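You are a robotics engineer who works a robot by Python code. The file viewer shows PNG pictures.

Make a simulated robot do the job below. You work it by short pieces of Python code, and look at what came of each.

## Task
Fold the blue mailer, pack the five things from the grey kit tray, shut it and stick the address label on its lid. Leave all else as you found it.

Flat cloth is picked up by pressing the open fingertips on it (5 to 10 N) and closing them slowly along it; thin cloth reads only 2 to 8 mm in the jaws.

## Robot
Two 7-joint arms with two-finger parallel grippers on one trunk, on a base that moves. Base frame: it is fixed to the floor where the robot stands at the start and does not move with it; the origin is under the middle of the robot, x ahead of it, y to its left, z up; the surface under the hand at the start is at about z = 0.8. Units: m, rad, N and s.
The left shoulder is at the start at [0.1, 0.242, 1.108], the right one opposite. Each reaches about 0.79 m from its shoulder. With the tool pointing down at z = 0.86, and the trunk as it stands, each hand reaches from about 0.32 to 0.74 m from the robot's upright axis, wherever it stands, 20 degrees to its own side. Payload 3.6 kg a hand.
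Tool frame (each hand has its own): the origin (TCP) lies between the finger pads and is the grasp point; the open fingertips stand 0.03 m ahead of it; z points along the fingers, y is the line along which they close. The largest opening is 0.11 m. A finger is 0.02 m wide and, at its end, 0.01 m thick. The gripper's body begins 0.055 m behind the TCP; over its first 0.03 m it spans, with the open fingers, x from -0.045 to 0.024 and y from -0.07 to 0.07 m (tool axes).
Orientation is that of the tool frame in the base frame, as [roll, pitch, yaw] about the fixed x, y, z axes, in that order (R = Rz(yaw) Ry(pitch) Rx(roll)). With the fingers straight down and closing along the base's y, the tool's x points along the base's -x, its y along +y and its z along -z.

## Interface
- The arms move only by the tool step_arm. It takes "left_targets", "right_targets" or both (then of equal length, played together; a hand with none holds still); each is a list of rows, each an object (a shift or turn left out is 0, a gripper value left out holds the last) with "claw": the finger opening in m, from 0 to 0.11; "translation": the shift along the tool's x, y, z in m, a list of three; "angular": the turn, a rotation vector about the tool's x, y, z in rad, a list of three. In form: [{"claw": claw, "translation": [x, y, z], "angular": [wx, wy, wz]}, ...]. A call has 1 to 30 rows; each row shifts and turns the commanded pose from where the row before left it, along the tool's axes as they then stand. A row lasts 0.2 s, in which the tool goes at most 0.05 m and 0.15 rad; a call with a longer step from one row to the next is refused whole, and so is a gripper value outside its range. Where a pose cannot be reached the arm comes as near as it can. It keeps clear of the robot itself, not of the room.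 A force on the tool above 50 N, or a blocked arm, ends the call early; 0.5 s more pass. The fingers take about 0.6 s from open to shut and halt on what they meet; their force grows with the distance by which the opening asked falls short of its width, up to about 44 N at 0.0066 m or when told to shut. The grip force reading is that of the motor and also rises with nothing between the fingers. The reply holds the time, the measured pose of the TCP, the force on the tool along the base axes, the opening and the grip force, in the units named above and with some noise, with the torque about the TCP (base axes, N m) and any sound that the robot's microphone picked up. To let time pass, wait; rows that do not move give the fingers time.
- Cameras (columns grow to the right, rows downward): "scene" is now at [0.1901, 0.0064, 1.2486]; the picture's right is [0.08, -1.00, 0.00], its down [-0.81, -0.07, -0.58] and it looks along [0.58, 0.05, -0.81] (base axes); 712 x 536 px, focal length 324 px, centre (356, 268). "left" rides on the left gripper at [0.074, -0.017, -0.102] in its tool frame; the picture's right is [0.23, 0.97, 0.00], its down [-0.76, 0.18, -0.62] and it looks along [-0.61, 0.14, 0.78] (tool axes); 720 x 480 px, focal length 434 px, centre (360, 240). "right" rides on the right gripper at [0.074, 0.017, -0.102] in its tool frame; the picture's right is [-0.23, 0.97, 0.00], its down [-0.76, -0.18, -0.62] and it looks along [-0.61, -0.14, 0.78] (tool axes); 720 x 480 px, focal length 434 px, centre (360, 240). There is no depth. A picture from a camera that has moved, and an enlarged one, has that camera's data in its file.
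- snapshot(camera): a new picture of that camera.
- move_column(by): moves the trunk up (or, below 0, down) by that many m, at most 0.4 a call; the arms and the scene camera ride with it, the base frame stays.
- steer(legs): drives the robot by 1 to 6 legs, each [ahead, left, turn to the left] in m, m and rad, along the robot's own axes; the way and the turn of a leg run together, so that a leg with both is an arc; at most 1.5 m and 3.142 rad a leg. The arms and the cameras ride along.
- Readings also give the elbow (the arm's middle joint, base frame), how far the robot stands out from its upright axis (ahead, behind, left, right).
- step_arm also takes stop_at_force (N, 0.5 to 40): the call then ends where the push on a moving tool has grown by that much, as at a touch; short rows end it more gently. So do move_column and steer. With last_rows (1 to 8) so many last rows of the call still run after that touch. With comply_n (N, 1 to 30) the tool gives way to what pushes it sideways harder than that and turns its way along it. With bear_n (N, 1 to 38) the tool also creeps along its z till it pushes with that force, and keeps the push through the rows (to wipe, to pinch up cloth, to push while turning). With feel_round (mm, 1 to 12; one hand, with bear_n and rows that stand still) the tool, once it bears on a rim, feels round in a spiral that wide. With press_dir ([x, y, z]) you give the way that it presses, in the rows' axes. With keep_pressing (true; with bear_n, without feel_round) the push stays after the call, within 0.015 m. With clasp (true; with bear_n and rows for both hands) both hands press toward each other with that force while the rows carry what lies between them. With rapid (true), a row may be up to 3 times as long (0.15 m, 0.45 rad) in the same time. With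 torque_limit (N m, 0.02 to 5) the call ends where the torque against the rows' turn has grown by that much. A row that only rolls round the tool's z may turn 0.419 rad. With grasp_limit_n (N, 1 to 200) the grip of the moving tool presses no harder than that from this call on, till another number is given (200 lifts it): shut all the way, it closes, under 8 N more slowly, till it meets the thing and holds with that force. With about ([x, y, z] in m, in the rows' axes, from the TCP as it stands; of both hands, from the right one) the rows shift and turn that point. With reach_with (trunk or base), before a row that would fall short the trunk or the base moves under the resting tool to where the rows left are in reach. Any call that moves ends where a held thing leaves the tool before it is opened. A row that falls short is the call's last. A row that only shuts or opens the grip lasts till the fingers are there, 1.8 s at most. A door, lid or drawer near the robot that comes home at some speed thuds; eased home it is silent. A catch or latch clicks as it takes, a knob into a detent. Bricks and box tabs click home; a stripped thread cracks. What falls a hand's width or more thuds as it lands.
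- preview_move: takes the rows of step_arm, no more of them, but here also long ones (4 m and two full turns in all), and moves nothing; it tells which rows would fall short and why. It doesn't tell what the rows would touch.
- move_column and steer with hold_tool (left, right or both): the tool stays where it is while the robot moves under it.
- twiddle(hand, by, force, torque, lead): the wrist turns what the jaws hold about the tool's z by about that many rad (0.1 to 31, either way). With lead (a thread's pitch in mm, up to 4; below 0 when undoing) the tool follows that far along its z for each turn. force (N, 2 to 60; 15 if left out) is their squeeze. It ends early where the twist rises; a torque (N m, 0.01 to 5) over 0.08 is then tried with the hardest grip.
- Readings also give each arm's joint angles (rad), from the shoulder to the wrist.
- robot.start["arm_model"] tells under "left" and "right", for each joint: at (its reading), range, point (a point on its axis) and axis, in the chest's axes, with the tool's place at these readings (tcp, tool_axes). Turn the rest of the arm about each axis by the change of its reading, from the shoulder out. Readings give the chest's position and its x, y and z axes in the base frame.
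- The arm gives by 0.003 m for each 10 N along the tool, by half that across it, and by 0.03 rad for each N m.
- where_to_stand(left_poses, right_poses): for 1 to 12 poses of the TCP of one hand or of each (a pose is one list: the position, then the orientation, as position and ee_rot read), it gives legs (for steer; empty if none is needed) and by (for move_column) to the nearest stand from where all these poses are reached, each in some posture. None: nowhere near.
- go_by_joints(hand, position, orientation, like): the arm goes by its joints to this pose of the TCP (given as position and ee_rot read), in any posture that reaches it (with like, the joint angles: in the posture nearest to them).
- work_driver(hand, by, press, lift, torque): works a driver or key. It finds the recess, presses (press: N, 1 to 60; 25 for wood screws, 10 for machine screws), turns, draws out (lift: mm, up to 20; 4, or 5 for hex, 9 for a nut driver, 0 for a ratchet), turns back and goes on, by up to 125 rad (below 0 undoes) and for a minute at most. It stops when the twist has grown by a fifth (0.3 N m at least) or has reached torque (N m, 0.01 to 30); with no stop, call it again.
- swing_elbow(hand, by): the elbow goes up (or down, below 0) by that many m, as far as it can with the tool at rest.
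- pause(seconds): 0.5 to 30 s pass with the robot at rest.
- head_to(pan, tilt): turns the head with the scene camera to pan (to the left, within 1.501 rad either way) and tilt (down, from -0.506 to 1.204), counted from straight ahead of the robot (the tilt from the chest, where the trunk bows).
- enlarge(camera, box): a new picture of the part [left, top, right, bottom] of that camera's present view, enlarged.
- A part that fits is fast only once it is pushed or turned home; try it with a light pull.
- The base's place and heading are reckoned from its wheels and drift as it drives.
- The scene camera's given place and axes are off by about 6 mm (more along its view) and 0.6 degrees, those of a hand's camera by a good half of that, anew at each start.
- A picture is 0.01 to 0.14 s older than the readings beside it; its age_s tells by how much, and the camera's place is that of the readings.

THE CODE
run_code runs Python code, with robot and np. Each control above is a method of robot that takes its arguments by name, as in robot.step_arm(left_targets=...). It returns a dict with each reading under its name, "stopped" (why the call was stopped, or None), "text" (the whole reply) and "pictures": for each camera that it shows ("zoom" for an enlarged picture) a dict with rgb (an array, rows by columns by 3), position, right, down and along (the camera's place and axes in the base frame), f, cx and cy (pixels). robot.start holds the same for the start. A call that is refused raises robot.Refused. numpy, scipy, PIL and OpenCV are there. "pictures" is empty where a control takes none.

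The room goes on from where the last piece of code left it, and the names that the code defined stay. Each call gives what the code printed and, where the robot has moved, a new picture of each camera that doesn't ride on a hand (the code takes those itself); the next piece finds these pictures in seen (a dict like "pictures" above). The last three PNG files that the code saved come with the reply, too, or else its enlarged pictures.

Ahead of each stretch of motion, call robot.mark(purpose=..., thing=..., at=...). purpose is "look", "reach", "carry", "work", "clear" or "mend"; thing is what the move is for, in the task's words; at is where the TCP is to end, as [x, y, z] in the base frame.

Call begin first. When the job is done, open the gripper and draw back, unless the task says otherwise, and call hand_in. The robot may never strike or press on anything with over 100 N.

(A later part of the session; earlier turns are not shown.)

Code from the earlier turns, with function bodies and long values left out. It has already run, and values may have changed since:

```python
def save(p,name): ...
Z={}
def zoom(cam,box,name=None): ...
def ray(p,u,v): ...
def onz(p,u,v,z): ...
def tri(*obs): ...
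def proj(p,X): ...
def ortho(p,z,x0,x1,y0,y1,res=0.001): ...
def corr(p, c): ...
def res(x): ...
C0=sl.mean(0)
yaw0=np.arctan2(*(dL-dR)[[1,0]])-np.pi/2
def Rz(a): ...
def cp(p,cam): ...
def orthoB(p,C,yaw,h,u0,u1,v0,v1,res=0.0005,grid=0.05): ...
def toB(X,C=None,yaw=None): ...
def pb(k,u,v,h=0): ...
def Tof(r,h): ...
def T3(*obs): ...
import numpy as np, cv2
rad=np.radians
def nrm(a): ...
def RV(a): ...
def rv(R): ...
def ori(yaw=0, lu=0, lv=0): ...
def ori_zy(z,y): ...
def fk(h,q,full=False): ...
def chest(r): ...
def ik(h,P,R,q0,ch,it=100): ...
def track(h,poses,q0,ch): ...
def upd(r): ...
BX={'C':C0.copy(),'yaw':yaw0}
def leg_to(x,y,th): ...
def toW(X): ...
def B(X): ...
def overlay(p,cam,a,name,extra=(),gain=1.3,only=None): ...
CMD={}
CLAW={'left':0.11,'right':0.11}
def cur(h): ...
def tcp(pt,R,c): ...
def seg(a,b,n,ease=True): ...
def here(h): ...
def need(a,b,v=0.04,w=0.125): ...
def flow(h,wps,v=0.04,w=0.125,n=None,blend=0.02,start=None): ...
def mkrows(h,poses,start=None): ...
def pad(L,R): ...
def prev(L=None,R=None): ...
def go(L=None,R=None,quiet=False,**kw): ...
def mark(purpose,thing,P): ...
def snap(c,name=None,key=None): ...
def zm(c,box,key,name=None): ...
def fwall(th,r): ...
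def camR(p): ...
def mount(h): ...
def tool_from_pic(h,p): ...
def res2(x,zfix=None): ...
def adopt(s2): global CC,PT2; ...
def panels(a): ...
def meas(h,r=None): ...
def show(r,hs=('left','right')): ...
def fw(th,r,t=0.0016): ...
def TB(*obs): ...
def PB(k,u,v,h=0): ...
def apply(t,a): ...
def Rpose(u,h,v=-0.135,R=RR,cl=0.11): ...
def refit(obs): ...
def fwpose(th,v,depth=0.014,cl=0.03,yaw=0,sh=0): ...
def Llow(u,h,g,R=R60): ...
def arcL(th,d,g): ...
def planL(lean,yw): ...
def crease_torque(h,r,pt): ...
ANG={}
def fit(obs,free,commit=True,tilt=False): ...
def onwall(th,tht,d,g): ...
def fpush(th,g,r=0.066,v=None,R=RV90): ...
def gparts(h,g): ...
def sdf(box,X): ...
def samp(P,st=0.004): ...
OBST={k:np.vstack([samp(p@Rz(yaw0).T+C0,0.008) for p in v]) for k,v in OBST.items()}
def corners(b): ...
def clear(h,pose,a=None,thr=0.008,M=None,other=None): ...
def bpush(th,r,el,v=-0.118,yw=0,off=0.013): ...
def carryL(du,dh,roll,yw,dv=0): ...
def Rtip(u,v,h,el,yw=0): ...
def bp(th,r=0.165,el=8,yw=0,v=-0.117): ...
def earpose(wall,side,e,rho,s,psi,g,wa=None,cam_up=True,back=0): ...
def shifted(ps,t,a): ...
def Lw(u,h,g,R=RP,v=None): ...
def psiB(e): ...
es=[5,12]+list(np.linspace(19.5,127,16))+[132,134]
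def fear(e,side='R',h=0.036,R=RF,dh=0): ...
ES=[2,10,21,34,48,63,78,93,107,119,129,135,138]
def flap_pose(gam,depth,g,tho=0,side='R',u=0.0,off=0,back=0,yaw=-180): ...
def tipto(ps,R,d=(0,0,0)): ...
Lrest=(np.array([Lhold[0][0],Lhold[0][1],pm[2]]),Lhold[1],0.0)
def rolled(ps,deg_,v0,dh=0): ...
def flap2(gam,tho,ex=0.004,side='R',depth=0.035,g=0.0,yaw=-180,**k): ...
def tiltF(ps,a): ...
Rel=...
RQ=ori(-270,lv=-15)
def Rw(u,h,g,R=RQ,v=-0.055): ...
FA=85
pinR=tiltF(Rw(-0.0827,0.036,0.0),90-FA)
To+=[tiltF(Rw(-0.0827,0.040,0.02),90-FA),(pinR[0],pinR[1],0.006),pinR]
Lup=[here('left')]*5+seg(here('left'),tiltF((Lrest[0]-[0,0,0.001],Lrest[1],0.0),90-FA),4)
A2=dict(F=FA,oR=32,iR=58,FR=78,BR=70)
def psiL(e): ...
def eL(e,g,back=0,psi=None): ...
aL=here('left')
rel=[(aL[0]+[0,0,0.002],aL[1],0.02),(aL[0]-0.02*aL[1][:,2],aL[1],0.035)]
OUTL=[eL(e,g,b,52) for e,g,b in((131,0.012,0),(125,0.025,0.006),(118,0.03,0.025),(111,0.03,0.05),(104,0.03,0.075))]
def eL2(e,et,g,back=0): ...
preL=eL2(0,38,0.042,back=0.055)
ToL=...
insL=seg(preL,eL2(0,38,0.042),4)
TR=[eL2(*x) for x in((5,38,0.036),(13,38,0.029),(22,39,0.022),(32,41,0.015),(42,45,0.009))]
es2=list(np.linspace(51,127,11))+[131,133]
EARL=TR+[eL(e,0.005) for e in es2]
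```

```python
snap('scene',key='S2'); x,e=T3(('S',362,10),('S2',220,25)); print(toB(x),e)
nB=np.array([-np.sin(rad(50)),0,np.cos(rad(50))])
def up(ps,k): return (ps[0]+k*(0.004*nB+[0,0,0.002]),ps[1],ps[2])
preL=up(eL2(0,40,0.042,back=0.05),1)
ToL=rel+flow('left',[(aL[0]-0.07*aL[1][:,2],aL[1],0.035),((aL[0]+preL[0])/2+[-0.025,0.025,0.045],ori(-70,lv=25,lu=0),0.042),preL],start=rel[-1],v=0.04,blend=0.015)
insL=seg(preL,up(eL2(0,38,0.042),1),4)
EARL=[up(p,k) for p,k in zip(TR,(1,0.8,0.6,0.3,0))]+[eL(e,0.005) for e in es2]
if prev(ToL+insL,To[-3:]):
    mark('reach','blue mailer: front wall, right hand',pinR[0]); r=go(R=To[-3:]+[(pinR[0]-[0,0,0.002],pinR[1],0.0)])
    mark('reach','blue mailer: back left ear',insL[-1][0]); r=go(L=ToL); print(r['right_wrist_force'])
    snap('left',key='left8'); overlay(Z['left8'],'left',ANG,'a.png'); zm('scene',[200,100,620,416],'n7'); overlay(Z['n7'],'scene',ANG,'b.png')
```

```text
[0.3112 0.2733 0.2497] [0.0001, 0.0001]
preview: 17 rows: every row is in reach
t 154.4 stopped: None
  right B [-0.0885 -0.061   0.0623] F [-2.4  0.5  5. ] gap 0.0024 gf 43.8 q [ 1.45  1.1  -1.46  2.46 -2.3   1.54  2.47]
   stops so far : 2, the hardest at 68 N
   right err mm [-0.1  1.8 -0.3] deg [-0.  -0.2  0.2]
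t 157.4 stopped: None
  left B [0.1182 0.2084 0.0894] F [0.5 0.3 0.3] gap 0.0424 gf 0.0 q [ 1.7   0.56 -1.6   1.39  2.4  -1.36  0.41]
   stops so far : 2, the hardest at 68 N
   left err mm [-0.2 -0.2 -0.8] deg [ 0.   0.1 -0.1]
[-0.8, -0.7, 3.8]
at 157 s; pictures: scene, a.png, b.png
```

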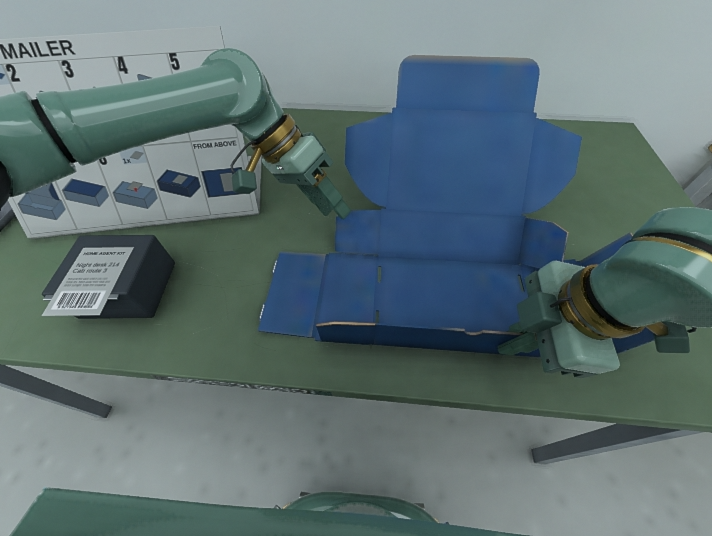

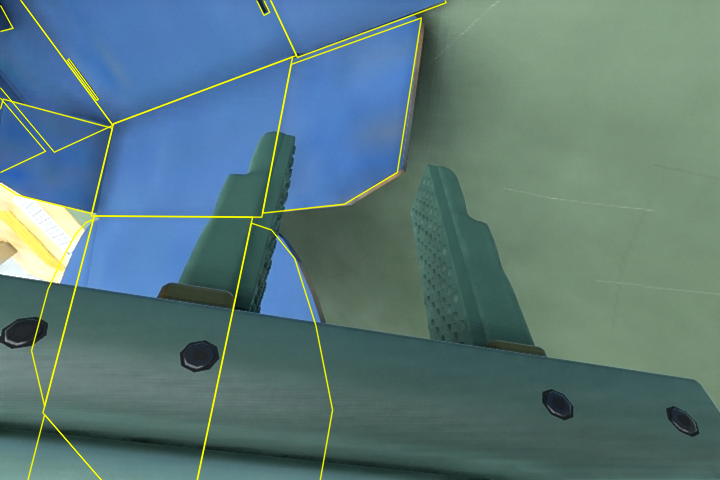

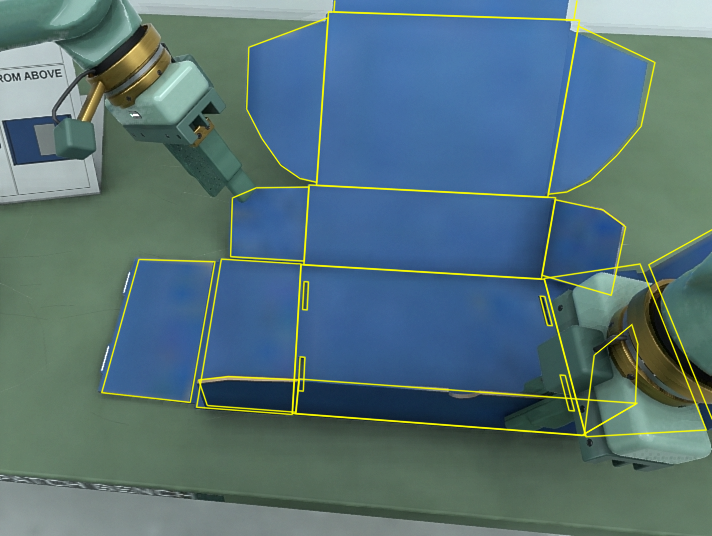

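```python
OBST['card']=samp(np.array([[0.129,0.228,0],[0.031,0.634,0],[0.213,0.679,0.25],[0.311,0.273,0.25]])@Rz(yaw0).T+C0,0.008)
mark('reach','blue mailer: back left ear',insL[-1][0]); r=go(L=insL,quiet=True)
mark('work','blue mailer: fold back left ear in',EARL[-1][0]); r=go(L=EARL)
snap('left',key='left8'); overlay(Z['left8'],'left',{**ANG,'BL':128},'a.png')
mark('clear','blue mailer: back left ear',OUTL[-1][0]); r=go(L=OUTL)
snap('left',key='left9'); overlay(Z['left9'],'left',{**ANG,'BL':65},'b.png'); zm('scene',[240,140,540,366],'n7'); overlay(Z['n7'],'scene',{**ANG,'BL':65},'c.png')
```

```text
t 163.7 stopped: None
  left B [0.0872 0.0822 0.0741] F [-1.3 -1.1 -0.3] gap 0.0042 gf 1.7 q [ 1.73 -0.43 -1.8   0.47  2.48 -2.39  2.37]
   stops so far : 2, the hardest at 68 N
   left err mm [0.8 1.2 0.4] deg [0.1 0.1 0. ]
t 165.3 stopped: None
  left B [0.0804 0.0952 0.1586] F [-0.2  0.7  0.3] gap 0.0307 gf 0.0 q [ 1.86 -0.03 -1.54  1.16  2.4  -2.23  2.17]
   stops so far : 2, the hardest at 68 N
   left err mm [ 0.6 -0.6  2.2] deg [-0.1 -0.2  0.1]
at 165 s; pictures: scene, a.png, b.png, c.png
```

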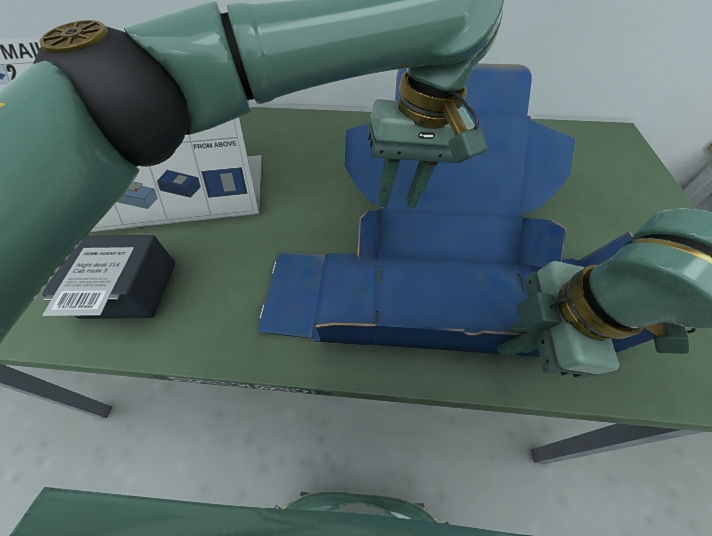

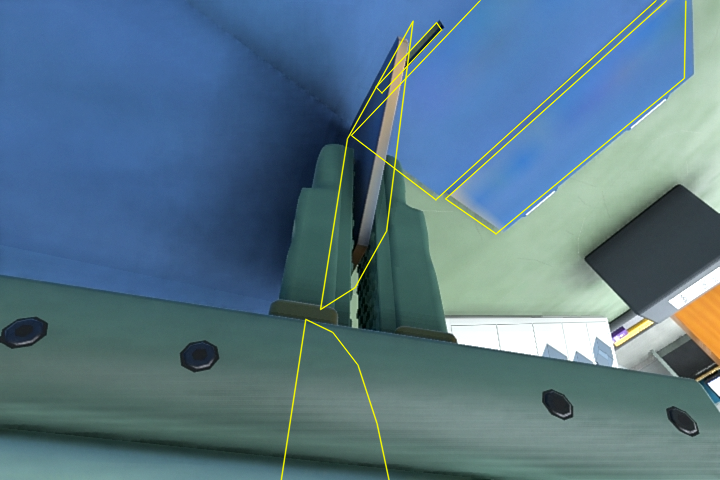

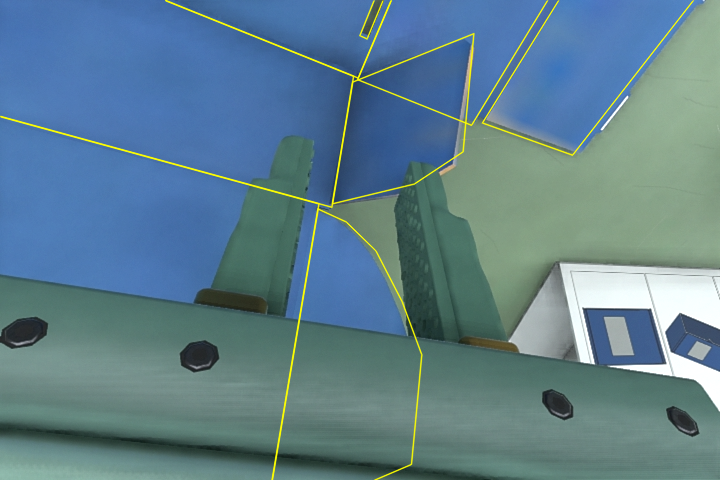

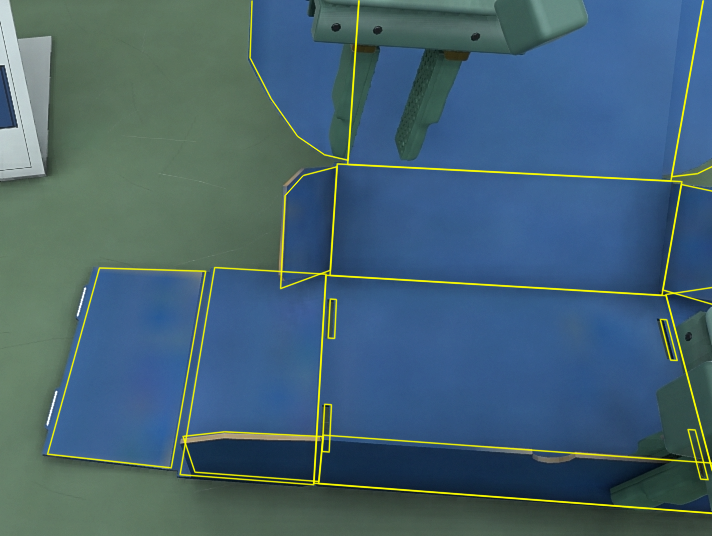

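```python
apply(np.array([0.0,0.0015]),0); ANG.update(BL=65,B=45)
RFL=ori(0,lv=15)
def fL(e,dh=0): return tiltF(fear(e,'L',R=RFL,dh=dh),5)
st_=fL(-5)
App=flow('left',[(st_[0]+[0.035,-0.01,0.08],st_[1],0.0),(st_[0]+[-0.008,0,0.06],st_[1],0.0),(st_[0]+[-0.003,0,0],st_[1],0.0)],v=0.035,blend=0.012)
FE=[fL(e) for e in ES]
preF=flap_pose(32,0.035,0.036,off=0.017,back=0.058,side='L',yaw=0)
Out=flow('left',[fL(125,dh=0.004),fL(100,dh=0.042),(fL(80)[0]+[0,0.03,0.07],ori(0,lv=25),0.0),(preF[0]+[0,0,0.025],preF[1],0.036),preF],start=FE[-1],v=0.035,blend=0.012)
print([c for ps in App for c in clear('left',ps,other=pinR,thr=0.004)])
print([c for e,ps in zip(ES,FE) for c in clear('left',ps,{'FL':e},other=pinR,thr=0.01) if '/FL' not in c])
print([c for ps in Out for c in clear('left',ps,{'FL':69},other=pinR,thr=0.012)])
ok=prev(L=App+FE) and prev(L=App[::3]+FE[::3]+Out)
```

```text
[]
[]
['tip+/FL 11', 'fing+/FL 7', 'tip+/FL 3']
preview: 23 rows: every row is in reach
preview: 19 rows: every row is in reach
at 165 s; pictures: scene
```

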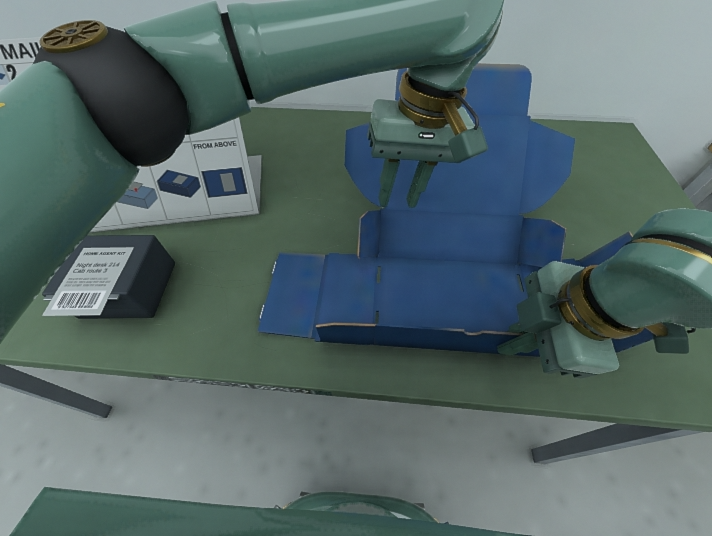

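```python
Rhold=here('right'); pm=meas('right')[0]; Rrest=(np.array([Rhold[0][0],Rhold[0][1],pm[2]+0.0005]),Rhold[1],0.0)
Rt=[Rhold]*(len(Out)-4)+seg(Rhold,rolled(Rrest,-8,-0.123,0.003),4)
if prev(App[::3]+FE[::3]+Out,[Rhold]*(len(App[::3]+FE[::3]))+Rt):
    mark('reach','blue mailer: front left ear',App[-1][0]); r=go(L=App,quiet=True)
    mark('work','blue mailer: fold front left ear in',FE[-1][0]); r=go(L=FE)
    mark('reach','blue mailer: left side flap',Out[-1][0]); r=go(Out,Rt)
    snap('left','a.png','left9'); zm('scene',[200,190,440,370],'n7','b.png')
```

```text
preview: 19 rows: every row is in reach
t 170.6 stopped: None
  left B [-0.0343  0.0946  0.07  ] F [ 0.6 -0.2 -0.5] gap 0.0 gf 33.6 q [ 1.44  0.31 -1.38  1.99  1.76 -1.83  2.17]
   stops so far : 2, the hardest at 68 N
   left err mm [ 0.7 -0.   0.7] deg [ 0.1 -0.3  0.1]
t 173.6 stopped: None
  left B [0.0018 0.3178 0.0856] F [0.5 0.2 0.2] gap 0.0364 gf 0.0 q [ 0.75  1.05 -0.64  1.92  2.39 -1.33  0.82]
  right B [-0.0873 -0.0718  0.0727] F [ 0.4 -1.5  0.8] gap 0.0024 gf 44.2 q [ 1.42  1.23 -1.42  2.46 -2.13  1.34  2.41]
   stops so far : 2, the hardest at 68 N
   left err mm [ 1.8  1.1 -0. ] deg [-0.1 -0.3  0. ]
   right err mm [ 1.   1.8 -0.9] deg [-0.2 -0.4 -0.1]
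at 174 s; pictures: scene, a.png, b.png
```

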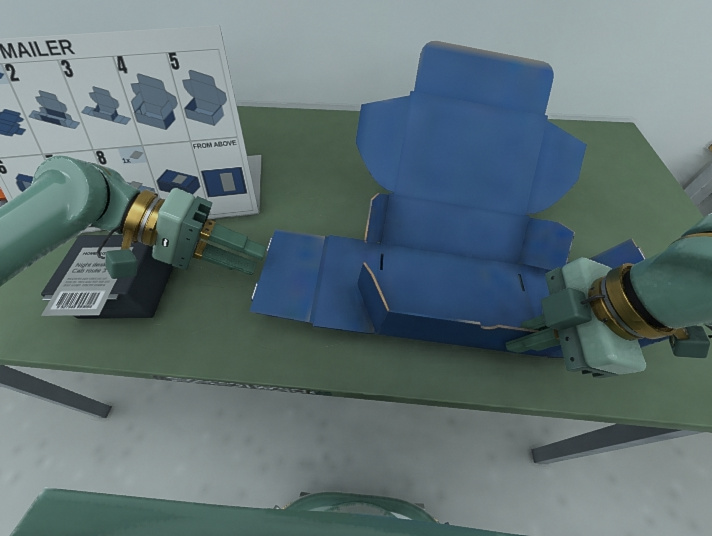

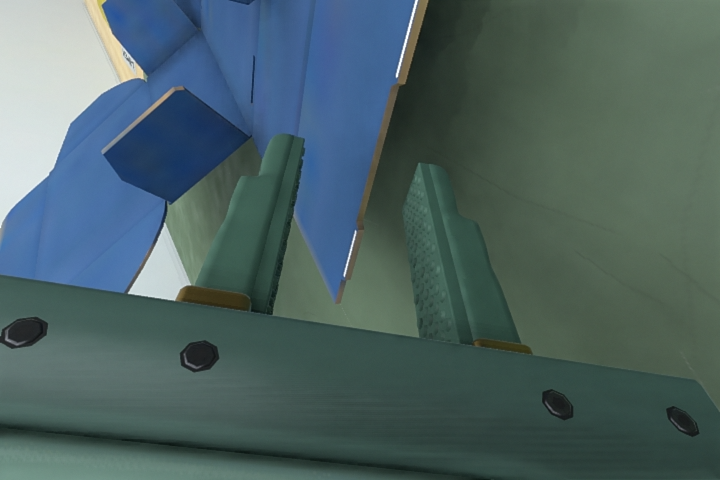

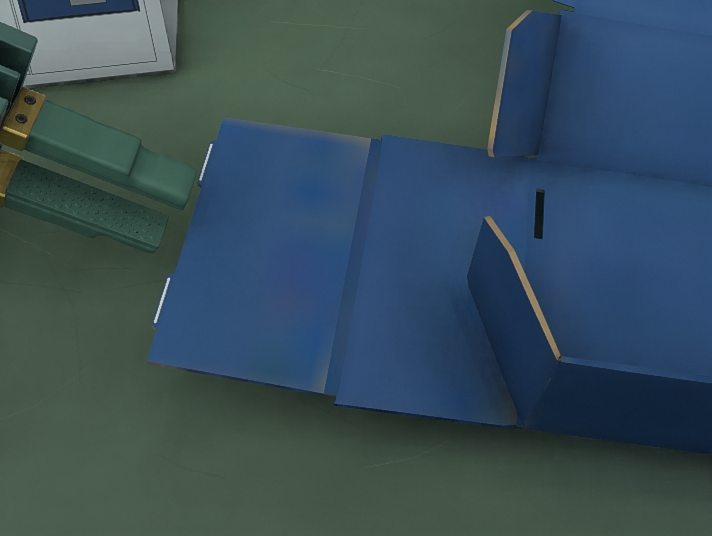

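```python
print(TB(('left9',338,302),('n7',149,361)) if False else TB(('left9',338,302),('n7',224,119)))
ANG.update(FL=68)
def fpL(gam,tho=0,ex=0,g=0.0,**k): return flap2(gam,tho,ex,side='L',yaw=0,g=g,**k)
Lp=[fpL(32,g=0.036,off=0.017,back=b) for b in(0.05,0.037,0.024,0.012,0.004,0.0)]
Rp=[here('right')]*2+seg(here('right'),(Rrest[0]-[0,0,0.002],Rrest[1],0.0),4)
CL=[fpL(32,g=g,off=max(0,g/2-0.0012),ex=e) for g,e in((0.027,0),(0.018,0.001),(0.009,0.0015))]+[fpL(32,ex=0.002)]*2
G1=[fpL(g,ex=np.interp(g,[32,116],[0.002,0.004])) for g in(36,43,51,59,67,75,83,91,99,107,114,119,121)]
MV=(np.array([0.035,0.075]),0.0)
Rend=tiltF((Rrest[0]-[0,0,0.0015],Rrest[1],0.0),11)
Ls=seg(G1[-1],shifted(fpL(116,ex=0.004),*MV),5); Rs=seg(Rp[-1],shifted(Rend,*MV),5)
G2=[shifted(fpL(g,t,ex),*MV) for t,g,ex in((3,112,.004),(10,106,.004),(20,97,.004),(31,87,.003),(42,77,.002),(53,67,.001),(63,58,.001),(70,52,.001),(73,49,.001))]
for ps,a in[(CL[-1],{'iL':32}),(G1[-1],{'iL':121})]:
    print([c for c in clear('left',ps,a,other=Rrest,thr=0.012) if '/iL' not in c])
print([c for c in clear('left',fpL(49,73,.001),{'iL':49,'oL':73,'FL':90,'BL':78},other=Rend,thr=0.012) if '/iL' not in c])
ok=prev(Lp+CL,Rp) and prev([Lp[-1]]+G1+Ls+G2,[Rp[-1]]*14+Rs)
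if ok:
    mark('reach','blue mailer: left inner wall',CL[-1][0]); r=go(Lp+CL,Rp)
    mark('work','blue mailer: crease the left inner wall',G1[-1][0]); r=go(L=G1); print(r['right_wrist_force'])
    snap('left',key='left8'); overlay(Z['left8'],'left',{**ANG,'iL':121},'a.png'); zm('scene',[260,180,520,375],'n7'); overlay(Z['n7'],'scene',{**ANG,'iL':121},'b.png')
```

```text
(array([0.0747, 0.2882, 0.0592]), [0.001, 0.001])
['joint/printer 9']
['fing-/FL 9']
[]
preview: 11 rows: every row is in reach
preview: 28 rows: every row is in reach
t 175.9 stopped: None
  left B [0.001  0.2738 0.043 ] F [-2.5 -8.7  1.2] gap 0.0021 gf 44.1 q [ 0.71  0.92 -0.7   1.88  2.23 -1.25  0.79]
  right B [-0.0888 -0.0616  0.0619] F [1.8 5.7 8. ] gap 0.0024 gf 44.2 q [ 1.47  1.09 -1.48  2.47 -2.31  1.54  2.49]
   stops so far : 2, the hardest at 68 N
   left err mm [ 1.  -4.7  2.5] deg [-1.1 -0.2 -0.1]
   right err mm [-0.5  2.7  0.9] deg [-0.3 -0.5 -0.1]
t 178.9 stopped: None
  left B [-0.0001  0.1762  0.0717] F [-0.5 -5.4  0. ] gap 0.0021 gf 44.2 q [ 1.84  0.08 -1.83  1.61  2.44 -2.33  2.39]
   stops so far : 2, the hardest at 68 N
   left err mm [-0.1  0.5  1.4] deg [-0.6  0.1  0.4]
[2.7, 5.2, 9.4]
at 179 s; pictures: scene, a.png, b.png
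```

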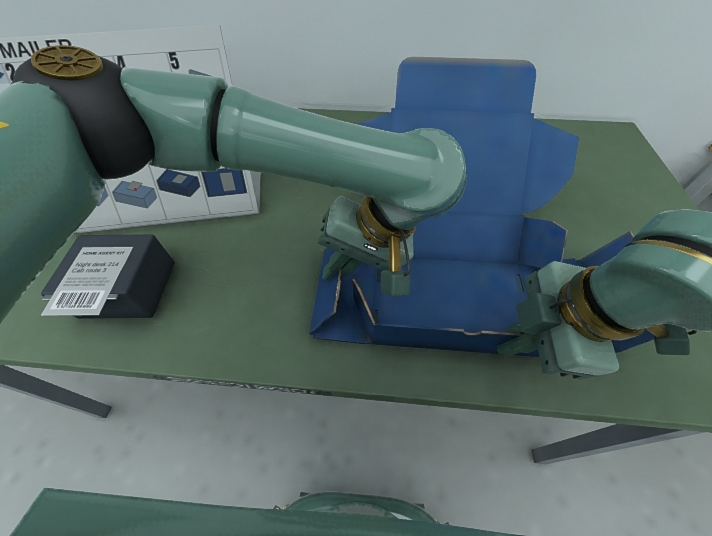

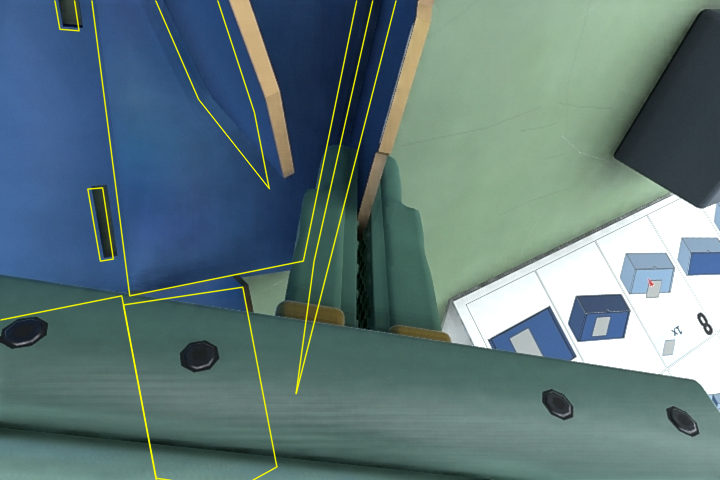

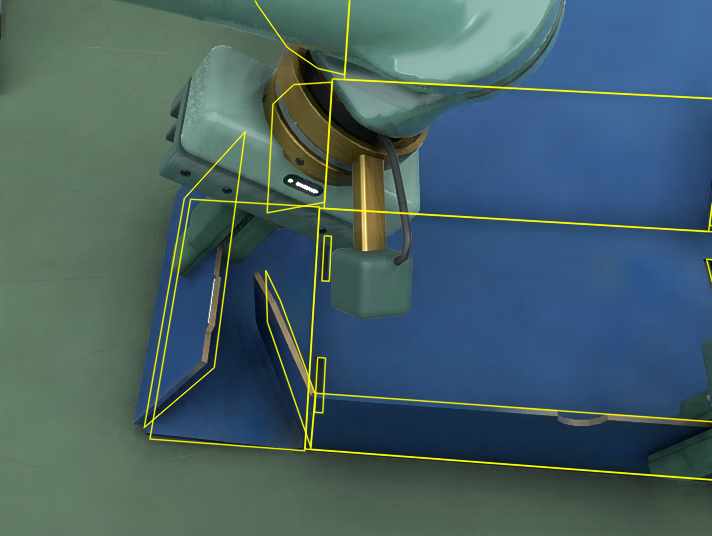

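```python
Ls=seg(here('left'),shifted(fpL(116,ex=0.002),*MV),5); Rs=seg(here('right'),shifted(Rend,*MV),5)
G2=[shifted(fpL(g,t,ex),*MV) for t,g,ex in((3,112,.002),(10,106,.002),(20,97,.002),(31,87,.002),(42,77,.002),(53,67,.002),(63,58,.002),(70,52,.002),(74,49,.002))]
if prev(Ls+G2,Rs):
    mark('carry','blue mailer: back toward the middle',Ls[-1][0]); r=go(Ls,Rs)
    mark('work','blue mailer: raise the left side wall',G2[-1][0]); r=go(L=G2); print(r['right_wrist_force'])
    apply(*MV); ANG.update(F=74,oL=74,iL=49,FL=88,BL=75)
    snap('left',key='left8'); overlay(Z['left8'],'left',ANG,'a.png'); zm('scene',[240,120,620,406],'n7'); overlay(Z['n7'],'scene',ANG,'b.png')
```

```text
preview: 14 rows: every row is in reach
t 180.5 stopped: None
  left B [0.0358 0.2538 0.0762] F [-1.2 -3.7  0. ] gap 0.0021 gf 43.8 q [ 1.77  0.36 -1.73  1.71  2.29 -2.33  2.21]
  right B [-0.0666  0.0132  0.0607] F [-0.1  2.8  8.8] gap 0.0024 gf 43.9 q [ 1.49  0.79 -1.56  2.44 -2.66  1.64  2.72]
   stops so far : 2, the hardest at 68 N
   left err mm [ 0.8 -1.   3. ] deg [-0.5  0.1 -0.1]
   right err mm [-1.6  2.5  1.6] deg [-0.4 -0.4 -0.3]
t 182.7 stopped: None
  left B [0.0359 0.181  0.1526] F [-1.9  1.2 -3.5] gap 0.0021 gf 44.3 q [ 2.06  0.04 -1.88  1.48  2.64 -2.38  2.25]
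   stops so far : 2, the hardest at 68 N
   left err mm [0.9 0.4 0.9] deg [-0.1 -0.2 -0. ]
[-0.7, 0.0, 9.7]
at 183 s; pictures: scene, a.png, b.png
```

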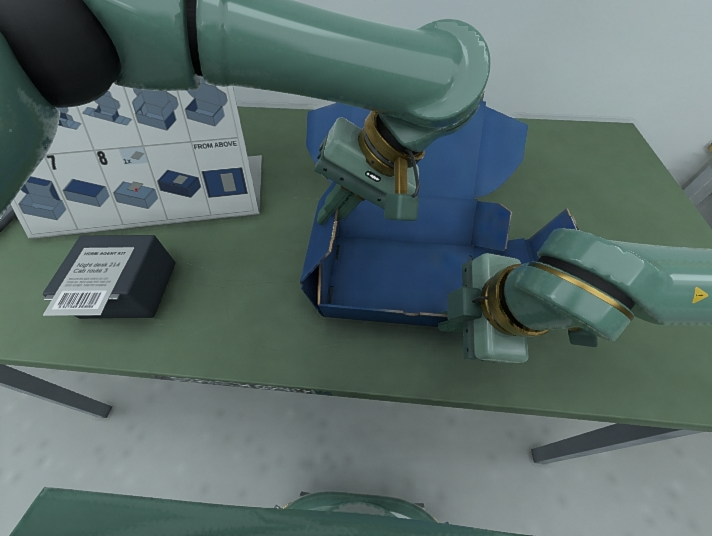

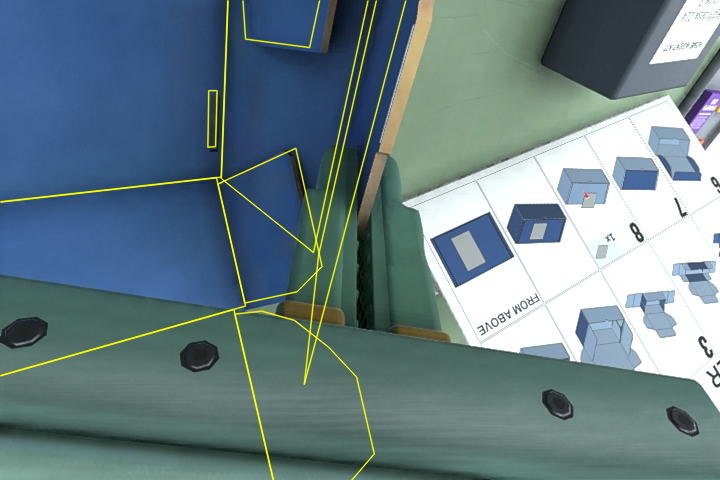

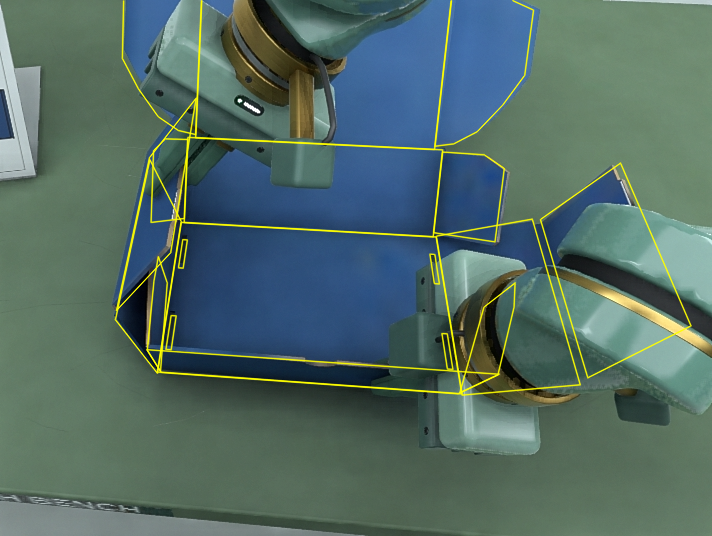

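```python
Rel=[fpL(50,66,0.002,g=0.02),fpL(50,56,0.002,g=0.04),fpL(50,45,0.002,g=0.05,back=0.008),fpL(52,35,0.002,g=0.06,back=0.025),fpL(56,28,0.002,g=0.06,back=0.05)]
GG=0.075
def gath(u,h,v=0.134,lu=-1,g=GG): R=ori(-90,lu=lu); return (tcp((u,v,h),R,(0,g/2,0.03)),R,g)
preG=gath(0.118,0.112)
To=flow('left',[(Rel[-1][0]+[0.005,-0.015,0.012],ori(-15,lv=5),0.065),gath(0.10,0.125,0.15),preG],start=Rel[-1],v=0.035,blend=0.012)
Rup=tiltF((Rrest[0]-[0,0,0.0015],Rrest[1],0.0),-3)
Rp=[here('right')]*5+seg(here('right'),Rup,5)
A2=dict(F=88,oL=24,iL=48,FL=72,BL=66)
print([c for ps in To for c in clear('left',ps,A2,other=Rup,thr=0.008)])
if prev(Rel+To,Rp):
    mark('reach','blue mailer: over the left ears',preG[0]); r=go(Rel+To,Rp)
    ANG.update(A2)
    snap('left','a.png','left8'); zm('scene',[270,170,500,343],'n7','b.png'); snap('right','c.png','right8')
```

```text
[]
preview: 20 rows: every row is in reach
Traceback (most recent call last):
  File "code88", line 11, in <module>
    mark('reach','blue mailer: over the left ears',preG[0]); r=go(Rel+To,Rp)
                                                               ~~^^^^^^^^^^^
Refused: row 2 steps farther than a row can; nothing moved
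at 183 s; pictures: scene
```

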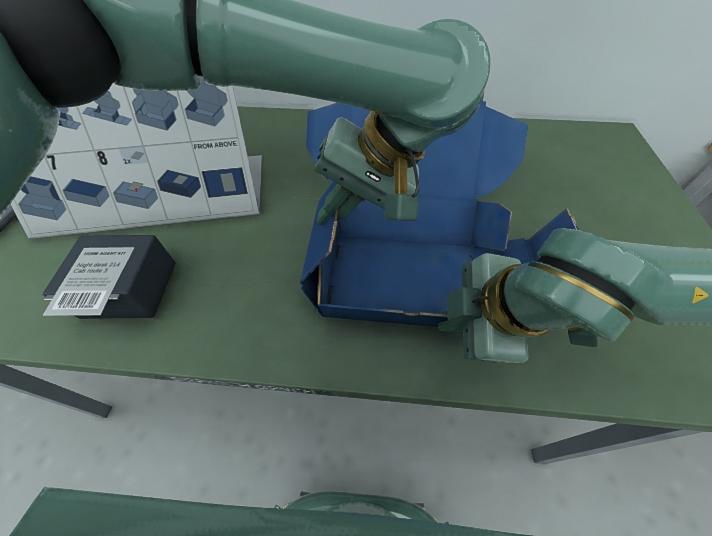

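```python
import inspect
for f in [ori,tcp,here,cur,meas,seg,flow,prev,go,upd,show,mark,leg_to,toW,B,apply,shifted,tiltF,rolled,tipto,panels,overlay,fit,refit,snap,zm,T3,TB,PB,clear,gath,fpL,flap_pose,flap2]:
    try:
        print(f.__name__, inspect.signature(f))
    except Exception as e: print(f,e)
print(ANG)
print(BX)
print('Rel',len(Rel),'To',len(To),'Rp',len(Rp), 'Rup', Rup if not isinstance(Rup,list) else len(Rup))
print(preG, A2)
print(CMD.keys(), CLAW)
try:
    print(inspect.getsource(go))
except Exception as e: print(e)
snap('scene','s.png','s_a'); snap('left','l.png','l_a'); snap('right','r.png','r_a')
```

```text
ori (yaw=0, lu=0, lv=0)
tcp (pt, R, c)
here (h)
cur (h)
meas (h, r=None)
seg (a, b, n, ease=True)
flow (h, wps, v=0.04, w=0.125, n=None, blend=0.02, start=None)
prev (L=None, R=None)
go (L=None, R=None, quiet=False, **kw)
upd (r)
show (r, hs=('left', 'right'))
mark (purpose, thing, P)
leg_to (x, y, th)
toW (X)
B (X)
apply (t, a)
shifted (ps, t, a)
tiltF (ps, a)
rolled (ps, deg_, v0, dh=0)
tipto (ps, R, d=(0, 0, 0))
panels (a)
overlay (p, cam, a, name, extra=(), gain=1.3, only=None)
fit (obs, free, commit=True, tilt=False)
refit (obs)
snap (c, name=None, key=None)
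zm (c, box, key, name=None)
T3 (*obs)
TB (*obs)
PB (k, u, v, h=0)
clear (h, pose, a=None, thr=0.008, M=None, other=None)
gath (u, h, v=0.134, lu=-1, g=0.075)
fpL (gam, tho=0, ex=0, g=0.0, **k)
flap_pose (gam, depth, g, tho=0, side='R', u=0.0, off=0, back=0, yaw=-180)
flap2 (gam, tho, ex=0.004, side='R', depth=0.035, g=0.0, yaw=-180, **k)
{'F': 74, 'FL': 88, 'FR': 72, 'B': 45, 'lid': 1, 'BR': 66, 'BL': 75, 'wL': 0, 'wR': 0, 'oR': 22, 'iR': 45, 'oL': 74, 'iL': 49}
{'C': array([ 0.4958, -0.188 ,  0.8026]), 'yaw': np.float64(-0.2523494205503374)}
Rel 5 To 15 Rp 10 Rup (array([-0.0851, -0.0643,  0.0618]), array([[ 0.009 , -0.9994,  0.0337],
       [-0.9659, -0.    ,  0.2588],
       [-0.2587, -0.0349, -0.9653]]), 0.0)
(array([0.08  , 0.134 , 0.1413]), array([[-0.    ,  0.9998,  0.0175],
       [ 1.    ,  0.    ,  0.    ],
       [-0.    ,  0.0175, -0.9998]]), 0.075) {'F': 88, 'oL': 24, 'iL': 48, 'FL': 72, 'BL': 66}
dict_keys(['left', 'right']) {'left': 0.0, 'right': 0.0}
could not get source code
at 183 s; pictures: s.png, l.png, r.png
```

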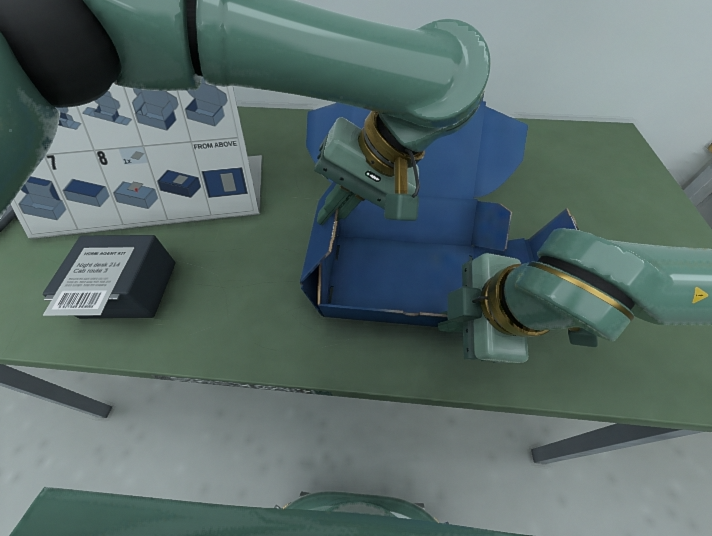

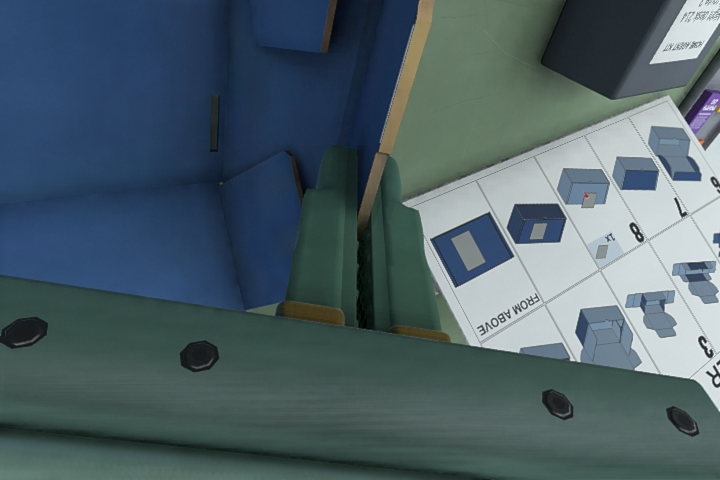

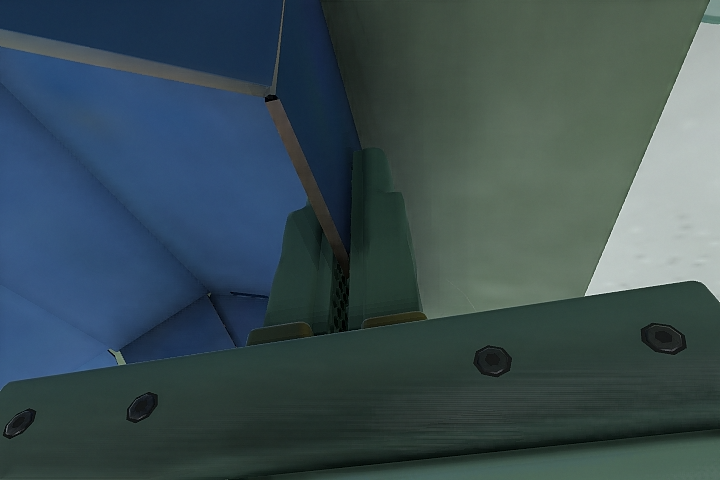

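```python
from scipy.spatial.transform import Rotation as Rot
def desc(ps):
    P,R,c=ps
    return f"P={np.round(P,4)} z={np.round(R[:,2],3)} y={np.round(R[:,1],3)} c={c}"
print('cur L',desc(cur('left'))); print('here L',desc(here('left')))
print('cur R',desc(cur('right'))); print('here R',desc(here('right')))
for n,L in (('Rel',Rel),('To',To),('Rp',Rp)):
    print(n)
    for p in L: print('  ',desc(p))
import dis
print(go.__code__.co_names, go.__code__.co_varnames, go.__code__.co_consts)
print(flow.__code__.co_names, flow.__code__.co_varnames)
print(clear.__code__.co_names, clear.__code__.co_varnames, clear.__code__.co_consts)
```

```text
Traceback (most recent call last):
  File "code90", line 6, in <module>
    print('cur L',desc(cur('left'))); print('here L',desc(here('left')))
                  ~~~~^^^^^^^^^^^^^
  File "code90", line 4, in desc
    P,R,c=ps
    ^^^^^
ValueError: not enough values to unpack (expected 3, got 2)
at 183 s; pictures: none, as the robot has not moved
```

```python
def desc(ps):
    P,R=ps[:2]; c=ps[2] if len(ps)>2 else None
    return f"P={np.round(P,4)} z={np.round(R[:,2],3)} y={np.round(R[:,1],3)} c={c}"
print('cur L',desc(cur('left'))); print('here L',desc(here('left')))
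print('cur R',desc(cur('right'))); print('here R',desc(here('right')))
for n,L in (('Rel',Rel),('To',To),('Rp',Rp)):
    print(n)
    for p in L: print('  ',desc(p))
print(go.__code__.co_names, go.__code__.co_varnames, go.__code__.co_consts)
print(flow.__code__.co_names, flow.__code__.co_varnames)
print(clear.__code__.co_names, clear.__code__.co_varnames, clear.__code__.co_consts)
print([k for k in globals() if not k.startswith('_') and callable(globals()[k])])
```

```text
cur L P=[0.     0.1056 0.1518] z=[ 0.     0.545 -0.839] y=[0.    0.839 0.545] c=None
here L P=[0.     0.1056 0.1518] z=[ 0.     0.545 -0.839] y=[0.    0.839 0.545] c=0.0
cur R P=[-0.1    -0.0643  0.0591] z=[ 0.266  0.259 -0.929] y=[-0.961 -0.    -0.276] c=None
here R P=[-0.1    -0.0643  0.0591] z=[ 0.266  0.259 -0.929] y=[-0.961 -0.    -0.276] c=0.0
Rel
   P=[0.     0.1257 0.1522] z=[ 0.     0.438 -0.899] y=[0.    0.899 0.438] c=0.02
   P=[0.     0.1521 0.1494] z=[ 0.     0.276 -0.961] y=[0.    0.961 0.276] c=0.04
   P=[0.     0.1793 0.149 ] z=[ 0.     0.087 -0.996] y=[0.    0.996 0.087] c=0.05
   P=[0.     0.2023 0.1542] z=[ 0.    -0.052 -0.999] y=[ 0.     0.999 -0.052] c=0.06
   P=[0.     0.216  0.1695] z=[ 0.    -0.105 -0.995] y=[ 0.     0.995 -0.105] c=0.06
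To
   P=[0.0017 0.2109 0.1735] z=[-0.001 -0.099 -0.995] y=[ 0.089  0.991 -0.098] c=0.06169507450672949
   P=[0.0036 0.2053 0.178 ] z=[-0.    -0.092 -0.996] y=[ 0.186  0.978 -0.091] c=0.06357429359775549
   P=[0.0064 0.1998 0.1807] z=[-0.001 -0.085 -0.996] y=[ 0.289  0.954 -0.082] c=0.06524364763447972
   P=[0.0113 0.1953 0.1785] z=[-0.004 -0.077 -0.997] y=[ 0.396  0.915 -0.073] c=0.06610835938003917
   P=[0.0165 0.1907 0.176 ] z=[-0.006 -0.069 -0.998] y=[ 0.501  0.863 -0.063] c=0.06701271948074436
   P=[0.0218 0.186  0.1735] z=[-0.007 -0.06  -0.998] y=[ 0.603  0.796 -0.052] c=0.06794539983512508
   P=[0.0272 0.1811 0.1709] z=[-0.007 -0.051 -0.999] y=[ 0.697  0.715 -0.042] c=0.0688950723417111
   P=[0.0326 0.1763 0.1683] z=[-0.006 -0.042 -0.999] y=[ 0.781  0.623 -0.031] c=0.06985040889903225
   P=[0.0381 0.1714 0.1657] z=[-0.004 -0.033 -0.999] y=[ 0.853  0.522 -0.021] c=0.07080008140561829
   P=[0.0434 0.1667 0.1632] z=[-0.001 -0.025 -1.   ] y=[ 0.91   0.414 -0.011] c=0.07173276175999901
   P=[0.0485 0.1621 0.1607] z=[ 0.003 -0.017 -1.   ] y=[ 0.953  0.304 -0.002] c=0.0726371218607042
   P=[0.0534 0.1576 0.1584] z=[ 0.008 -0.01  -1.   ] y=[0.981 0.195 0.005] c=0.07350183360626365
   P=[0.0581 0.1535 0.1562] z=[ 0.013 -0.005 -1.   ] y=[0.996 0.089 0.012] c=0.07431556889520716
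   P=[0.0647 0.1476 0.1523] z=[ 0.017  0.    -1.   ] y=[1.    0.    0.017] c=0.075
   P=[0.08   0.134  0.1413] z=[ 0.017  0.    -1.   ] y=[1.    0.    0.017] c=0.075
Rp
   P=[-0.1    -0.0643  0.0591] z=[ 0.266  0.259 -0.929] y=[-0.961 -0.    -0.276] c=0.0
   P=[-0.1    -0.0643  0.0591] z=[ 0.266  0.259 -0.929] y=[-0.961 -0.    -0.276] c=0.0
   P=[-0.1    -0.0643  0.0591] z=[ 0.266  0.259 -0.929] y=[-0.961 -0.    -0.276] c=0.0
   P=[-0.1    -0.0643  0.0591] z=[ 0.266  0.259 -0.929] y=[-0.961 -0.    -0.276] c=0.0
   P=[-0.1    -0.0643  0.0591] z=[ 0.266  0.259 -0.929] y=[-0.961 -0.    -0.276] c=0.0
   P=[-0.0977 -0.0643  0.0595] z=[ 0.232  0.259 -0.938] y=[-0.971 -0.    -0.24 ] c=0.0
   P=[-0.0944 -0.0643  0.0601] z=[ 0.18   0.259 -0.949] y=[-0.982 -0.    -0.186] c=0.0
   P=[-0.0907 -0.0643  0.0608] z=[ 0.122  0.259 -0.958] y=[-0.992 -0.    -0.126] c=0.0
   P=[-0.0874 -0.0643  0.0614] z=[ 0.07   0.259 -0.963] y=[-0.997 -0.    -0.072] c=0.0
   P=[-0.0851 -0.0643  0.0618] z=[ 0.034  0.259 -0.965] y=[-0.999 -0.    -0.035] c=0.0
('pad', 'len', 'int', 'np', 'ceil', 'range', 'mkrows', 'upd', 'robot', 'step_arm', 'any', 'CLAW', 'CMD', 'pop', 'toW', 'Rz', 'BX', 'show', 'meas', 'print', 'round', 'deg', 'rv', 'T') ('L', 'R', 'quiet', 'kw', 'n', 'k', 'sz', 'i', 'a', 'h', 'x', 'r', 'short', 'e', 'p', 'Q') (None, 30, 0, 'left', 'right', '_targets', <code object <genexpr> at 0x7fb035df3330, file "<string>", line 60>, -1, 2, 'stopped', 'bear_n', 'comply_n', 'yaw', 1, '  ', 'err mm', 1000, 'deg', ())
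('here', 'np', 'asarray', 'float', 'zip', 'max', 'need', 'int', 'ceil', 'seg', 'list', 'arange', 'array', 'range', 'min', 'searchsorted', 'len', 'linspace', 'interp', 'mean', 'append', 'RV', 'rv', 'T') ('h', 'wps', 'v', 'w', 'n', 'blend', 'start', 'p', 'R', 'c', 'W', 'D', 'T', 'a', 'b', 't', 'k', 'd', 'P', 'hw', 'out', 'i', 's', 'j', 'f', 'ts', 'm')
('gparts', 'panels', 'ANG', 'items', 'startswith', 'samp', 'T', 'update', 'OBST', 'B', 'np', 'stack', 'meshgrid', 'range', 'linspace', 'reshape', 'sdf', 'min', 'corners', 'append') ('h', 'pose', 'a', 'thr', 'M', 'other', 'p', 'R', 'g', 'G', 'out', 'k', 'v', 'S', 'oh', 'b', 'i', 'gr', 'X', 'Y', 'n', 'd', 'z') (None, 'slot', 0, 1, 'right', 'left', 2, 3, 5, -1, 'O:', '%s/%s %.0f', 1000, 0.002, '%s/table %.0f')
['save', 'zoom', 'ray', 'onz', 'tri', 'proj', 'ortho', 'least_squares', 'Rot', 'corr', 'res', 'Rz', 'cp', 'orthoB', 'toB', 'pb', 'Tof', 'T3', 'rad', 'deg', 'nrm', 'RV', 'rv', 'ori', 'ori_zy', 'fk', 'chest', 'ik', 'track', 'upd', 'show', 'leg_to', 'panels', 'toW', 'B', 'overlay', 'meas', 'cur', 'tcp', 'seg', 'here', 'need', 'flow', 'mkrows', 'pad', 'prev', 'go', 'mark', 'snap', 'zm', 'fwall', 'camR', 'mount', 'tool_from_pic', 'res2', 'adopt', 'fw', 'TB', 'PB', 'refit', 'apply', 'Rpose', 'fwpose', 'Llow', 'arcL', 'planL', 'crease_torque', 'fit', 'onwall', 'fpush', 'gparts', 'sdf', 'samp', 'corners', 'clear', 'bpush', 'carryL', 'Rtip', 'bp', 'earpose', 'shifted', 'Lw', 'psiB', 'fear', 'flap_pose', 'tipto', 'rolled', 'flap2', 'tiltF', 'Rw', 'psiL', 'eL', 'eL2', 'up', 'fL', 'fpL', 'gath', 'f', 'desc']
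at 183 s; pictures: none, as the robot has not moved
```

```python
Rel2=flow('left',Rel,v=0.03,w=0.125,blend=0.005)
for p in Rel2: print(desc(p))
Lr=Rel2+To
Rr=[here('right')]*len(Rel2)+Rp[5:]
def maxstep(h,rows):
    a=here(h); m=[0,0]
    for b in rows:
        m[0]=max(m[0],np.linalg.norm(b[0]-a[0])); m[1]=max(m[1],np.linalg.norm(rv(a[1].T@b[1]))); a=b
    return np.round(m,3)
print(maxstep('left',Lr),maxstep('right',Rr),len(Lr))
print(prev(Lr,Rr))
```

```text
P=[0.     0.1198 0.152 ] z=[ 0.     0.47  -0.883] y=[0.    0.883 0.47 ] c=0.014137025072586953
P=[0.     0.1357 0.1511] z=[ 0.     0.378 -0.926] y=[0.    0.926 0.378] c=0.02758025393610562
P=[0.     0.1524 0.1494] z=[ 0.     0.273 -0.962] y=[0.    0.962 0.273] c=0.040153473464586684
P=[0.     0.1687 0.1492] z=[ 0.     0.161 -0.987] y=[0.    0.987 0.161] c=0.04611486957953299
P=[0.     0.1854 0.1504] z=[ 0.     0.051 -0.999] y=[0.    0.999 0.051] c=0.05263131297559855
P=[0.     0.2021 0.155 ] z=[ 0.    -0.051 -0.999] y=[ 0.     0.999 -0.051] c=0.05993402321640777
P=[0.     0.216  0.1695] z=[ 0.    -0.105 -0.995] y=[ 0.     0.995 -0.105] c=0.06
[0.023 0.125] [0.004 0.061] 22
preview: 22 rows: every row is in reach
True
at 183 s; pictures: scene
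```

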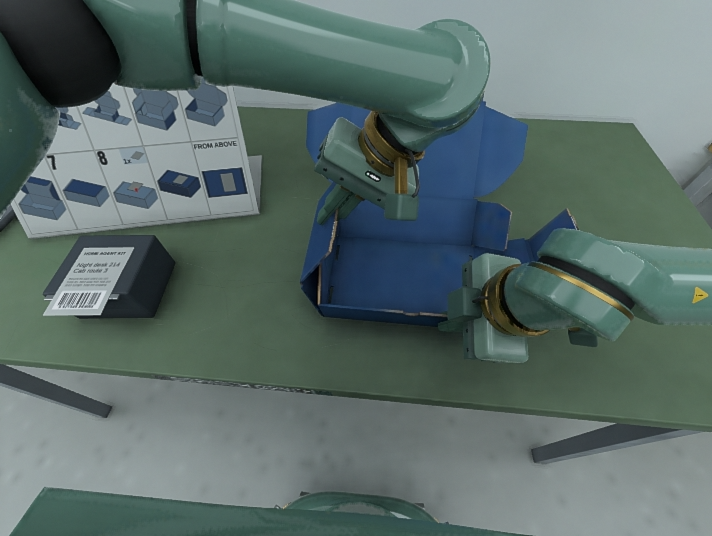

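```python
def qc(h,rows,st=None):
    c=CLAW[h] if st is None else st; out=[]
    for i,(P,R,k) in enumerate(rows):
        # last value of a monotone run is taken early rather than by a tiny step
        fin=k
        for j in range(i+1,len(rows)):
            if abs(rows[j][2]-k)<0.0035: fin=rows[j][2]
            else: fin=None; break
        if fin is not None: k=fin
        if abs(k-c)>=0.0035: c=k
        out.append((P,R,c))
    return out
Lr=qc('left',Lr); print([round(p[2],4) for p in Lr])
mark('reach','back-left ear of the mailer',preG[0])
r=go(Lr,Rr)
snap('left','l.png','l_b'); snap('right','r.png','r_b'); snap('scene','s.png','s_b')
```

```text
[np.float64(0.0141), np.float64(0.0276), np.float64(0.0402), np.float64(0.0461), np.float64(0.0526), np.float64(0.0599), np.float64(0.0599), np.float64(0.0599), np.float64(0.0636), np.float64(0.0636), np.float64(0.0636), np.float64(0.0636), np.float64(0.0679), np.float64(0.0679), np.float64(0.0679), np.float64(0.0679), 0.075, 0.075, 0.075, 0.075, 0.075, 0.075]
t 187.6 stopped: None
  left B [0.0792 0.1342 0.1419] F [-0.6  0.   0. ] gap 0.0752 gf 0.0 q [ 1.54  0.3  -1.09  1.44  2.2  -2.46  0.4 ]
  right B [-0.0861 -0.0623  0.0629] F [-0.5  1.3  8.7] gap 0.0024 gf 43.7 q [ 1.5   0.77 -1.46  2.25 -2.31  1.64  2.54]
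   stops so far : 2, the hardest at 68 N
   left err mm [-0.8  0.2  0.6] deg [-0.2 -0.2  0.1]
   right err mm [-1.   1.9  1.1] deg [-0.8 -0.5  0.2]
at 188 s; pictures: scene, l.png, r.png, s.png
```

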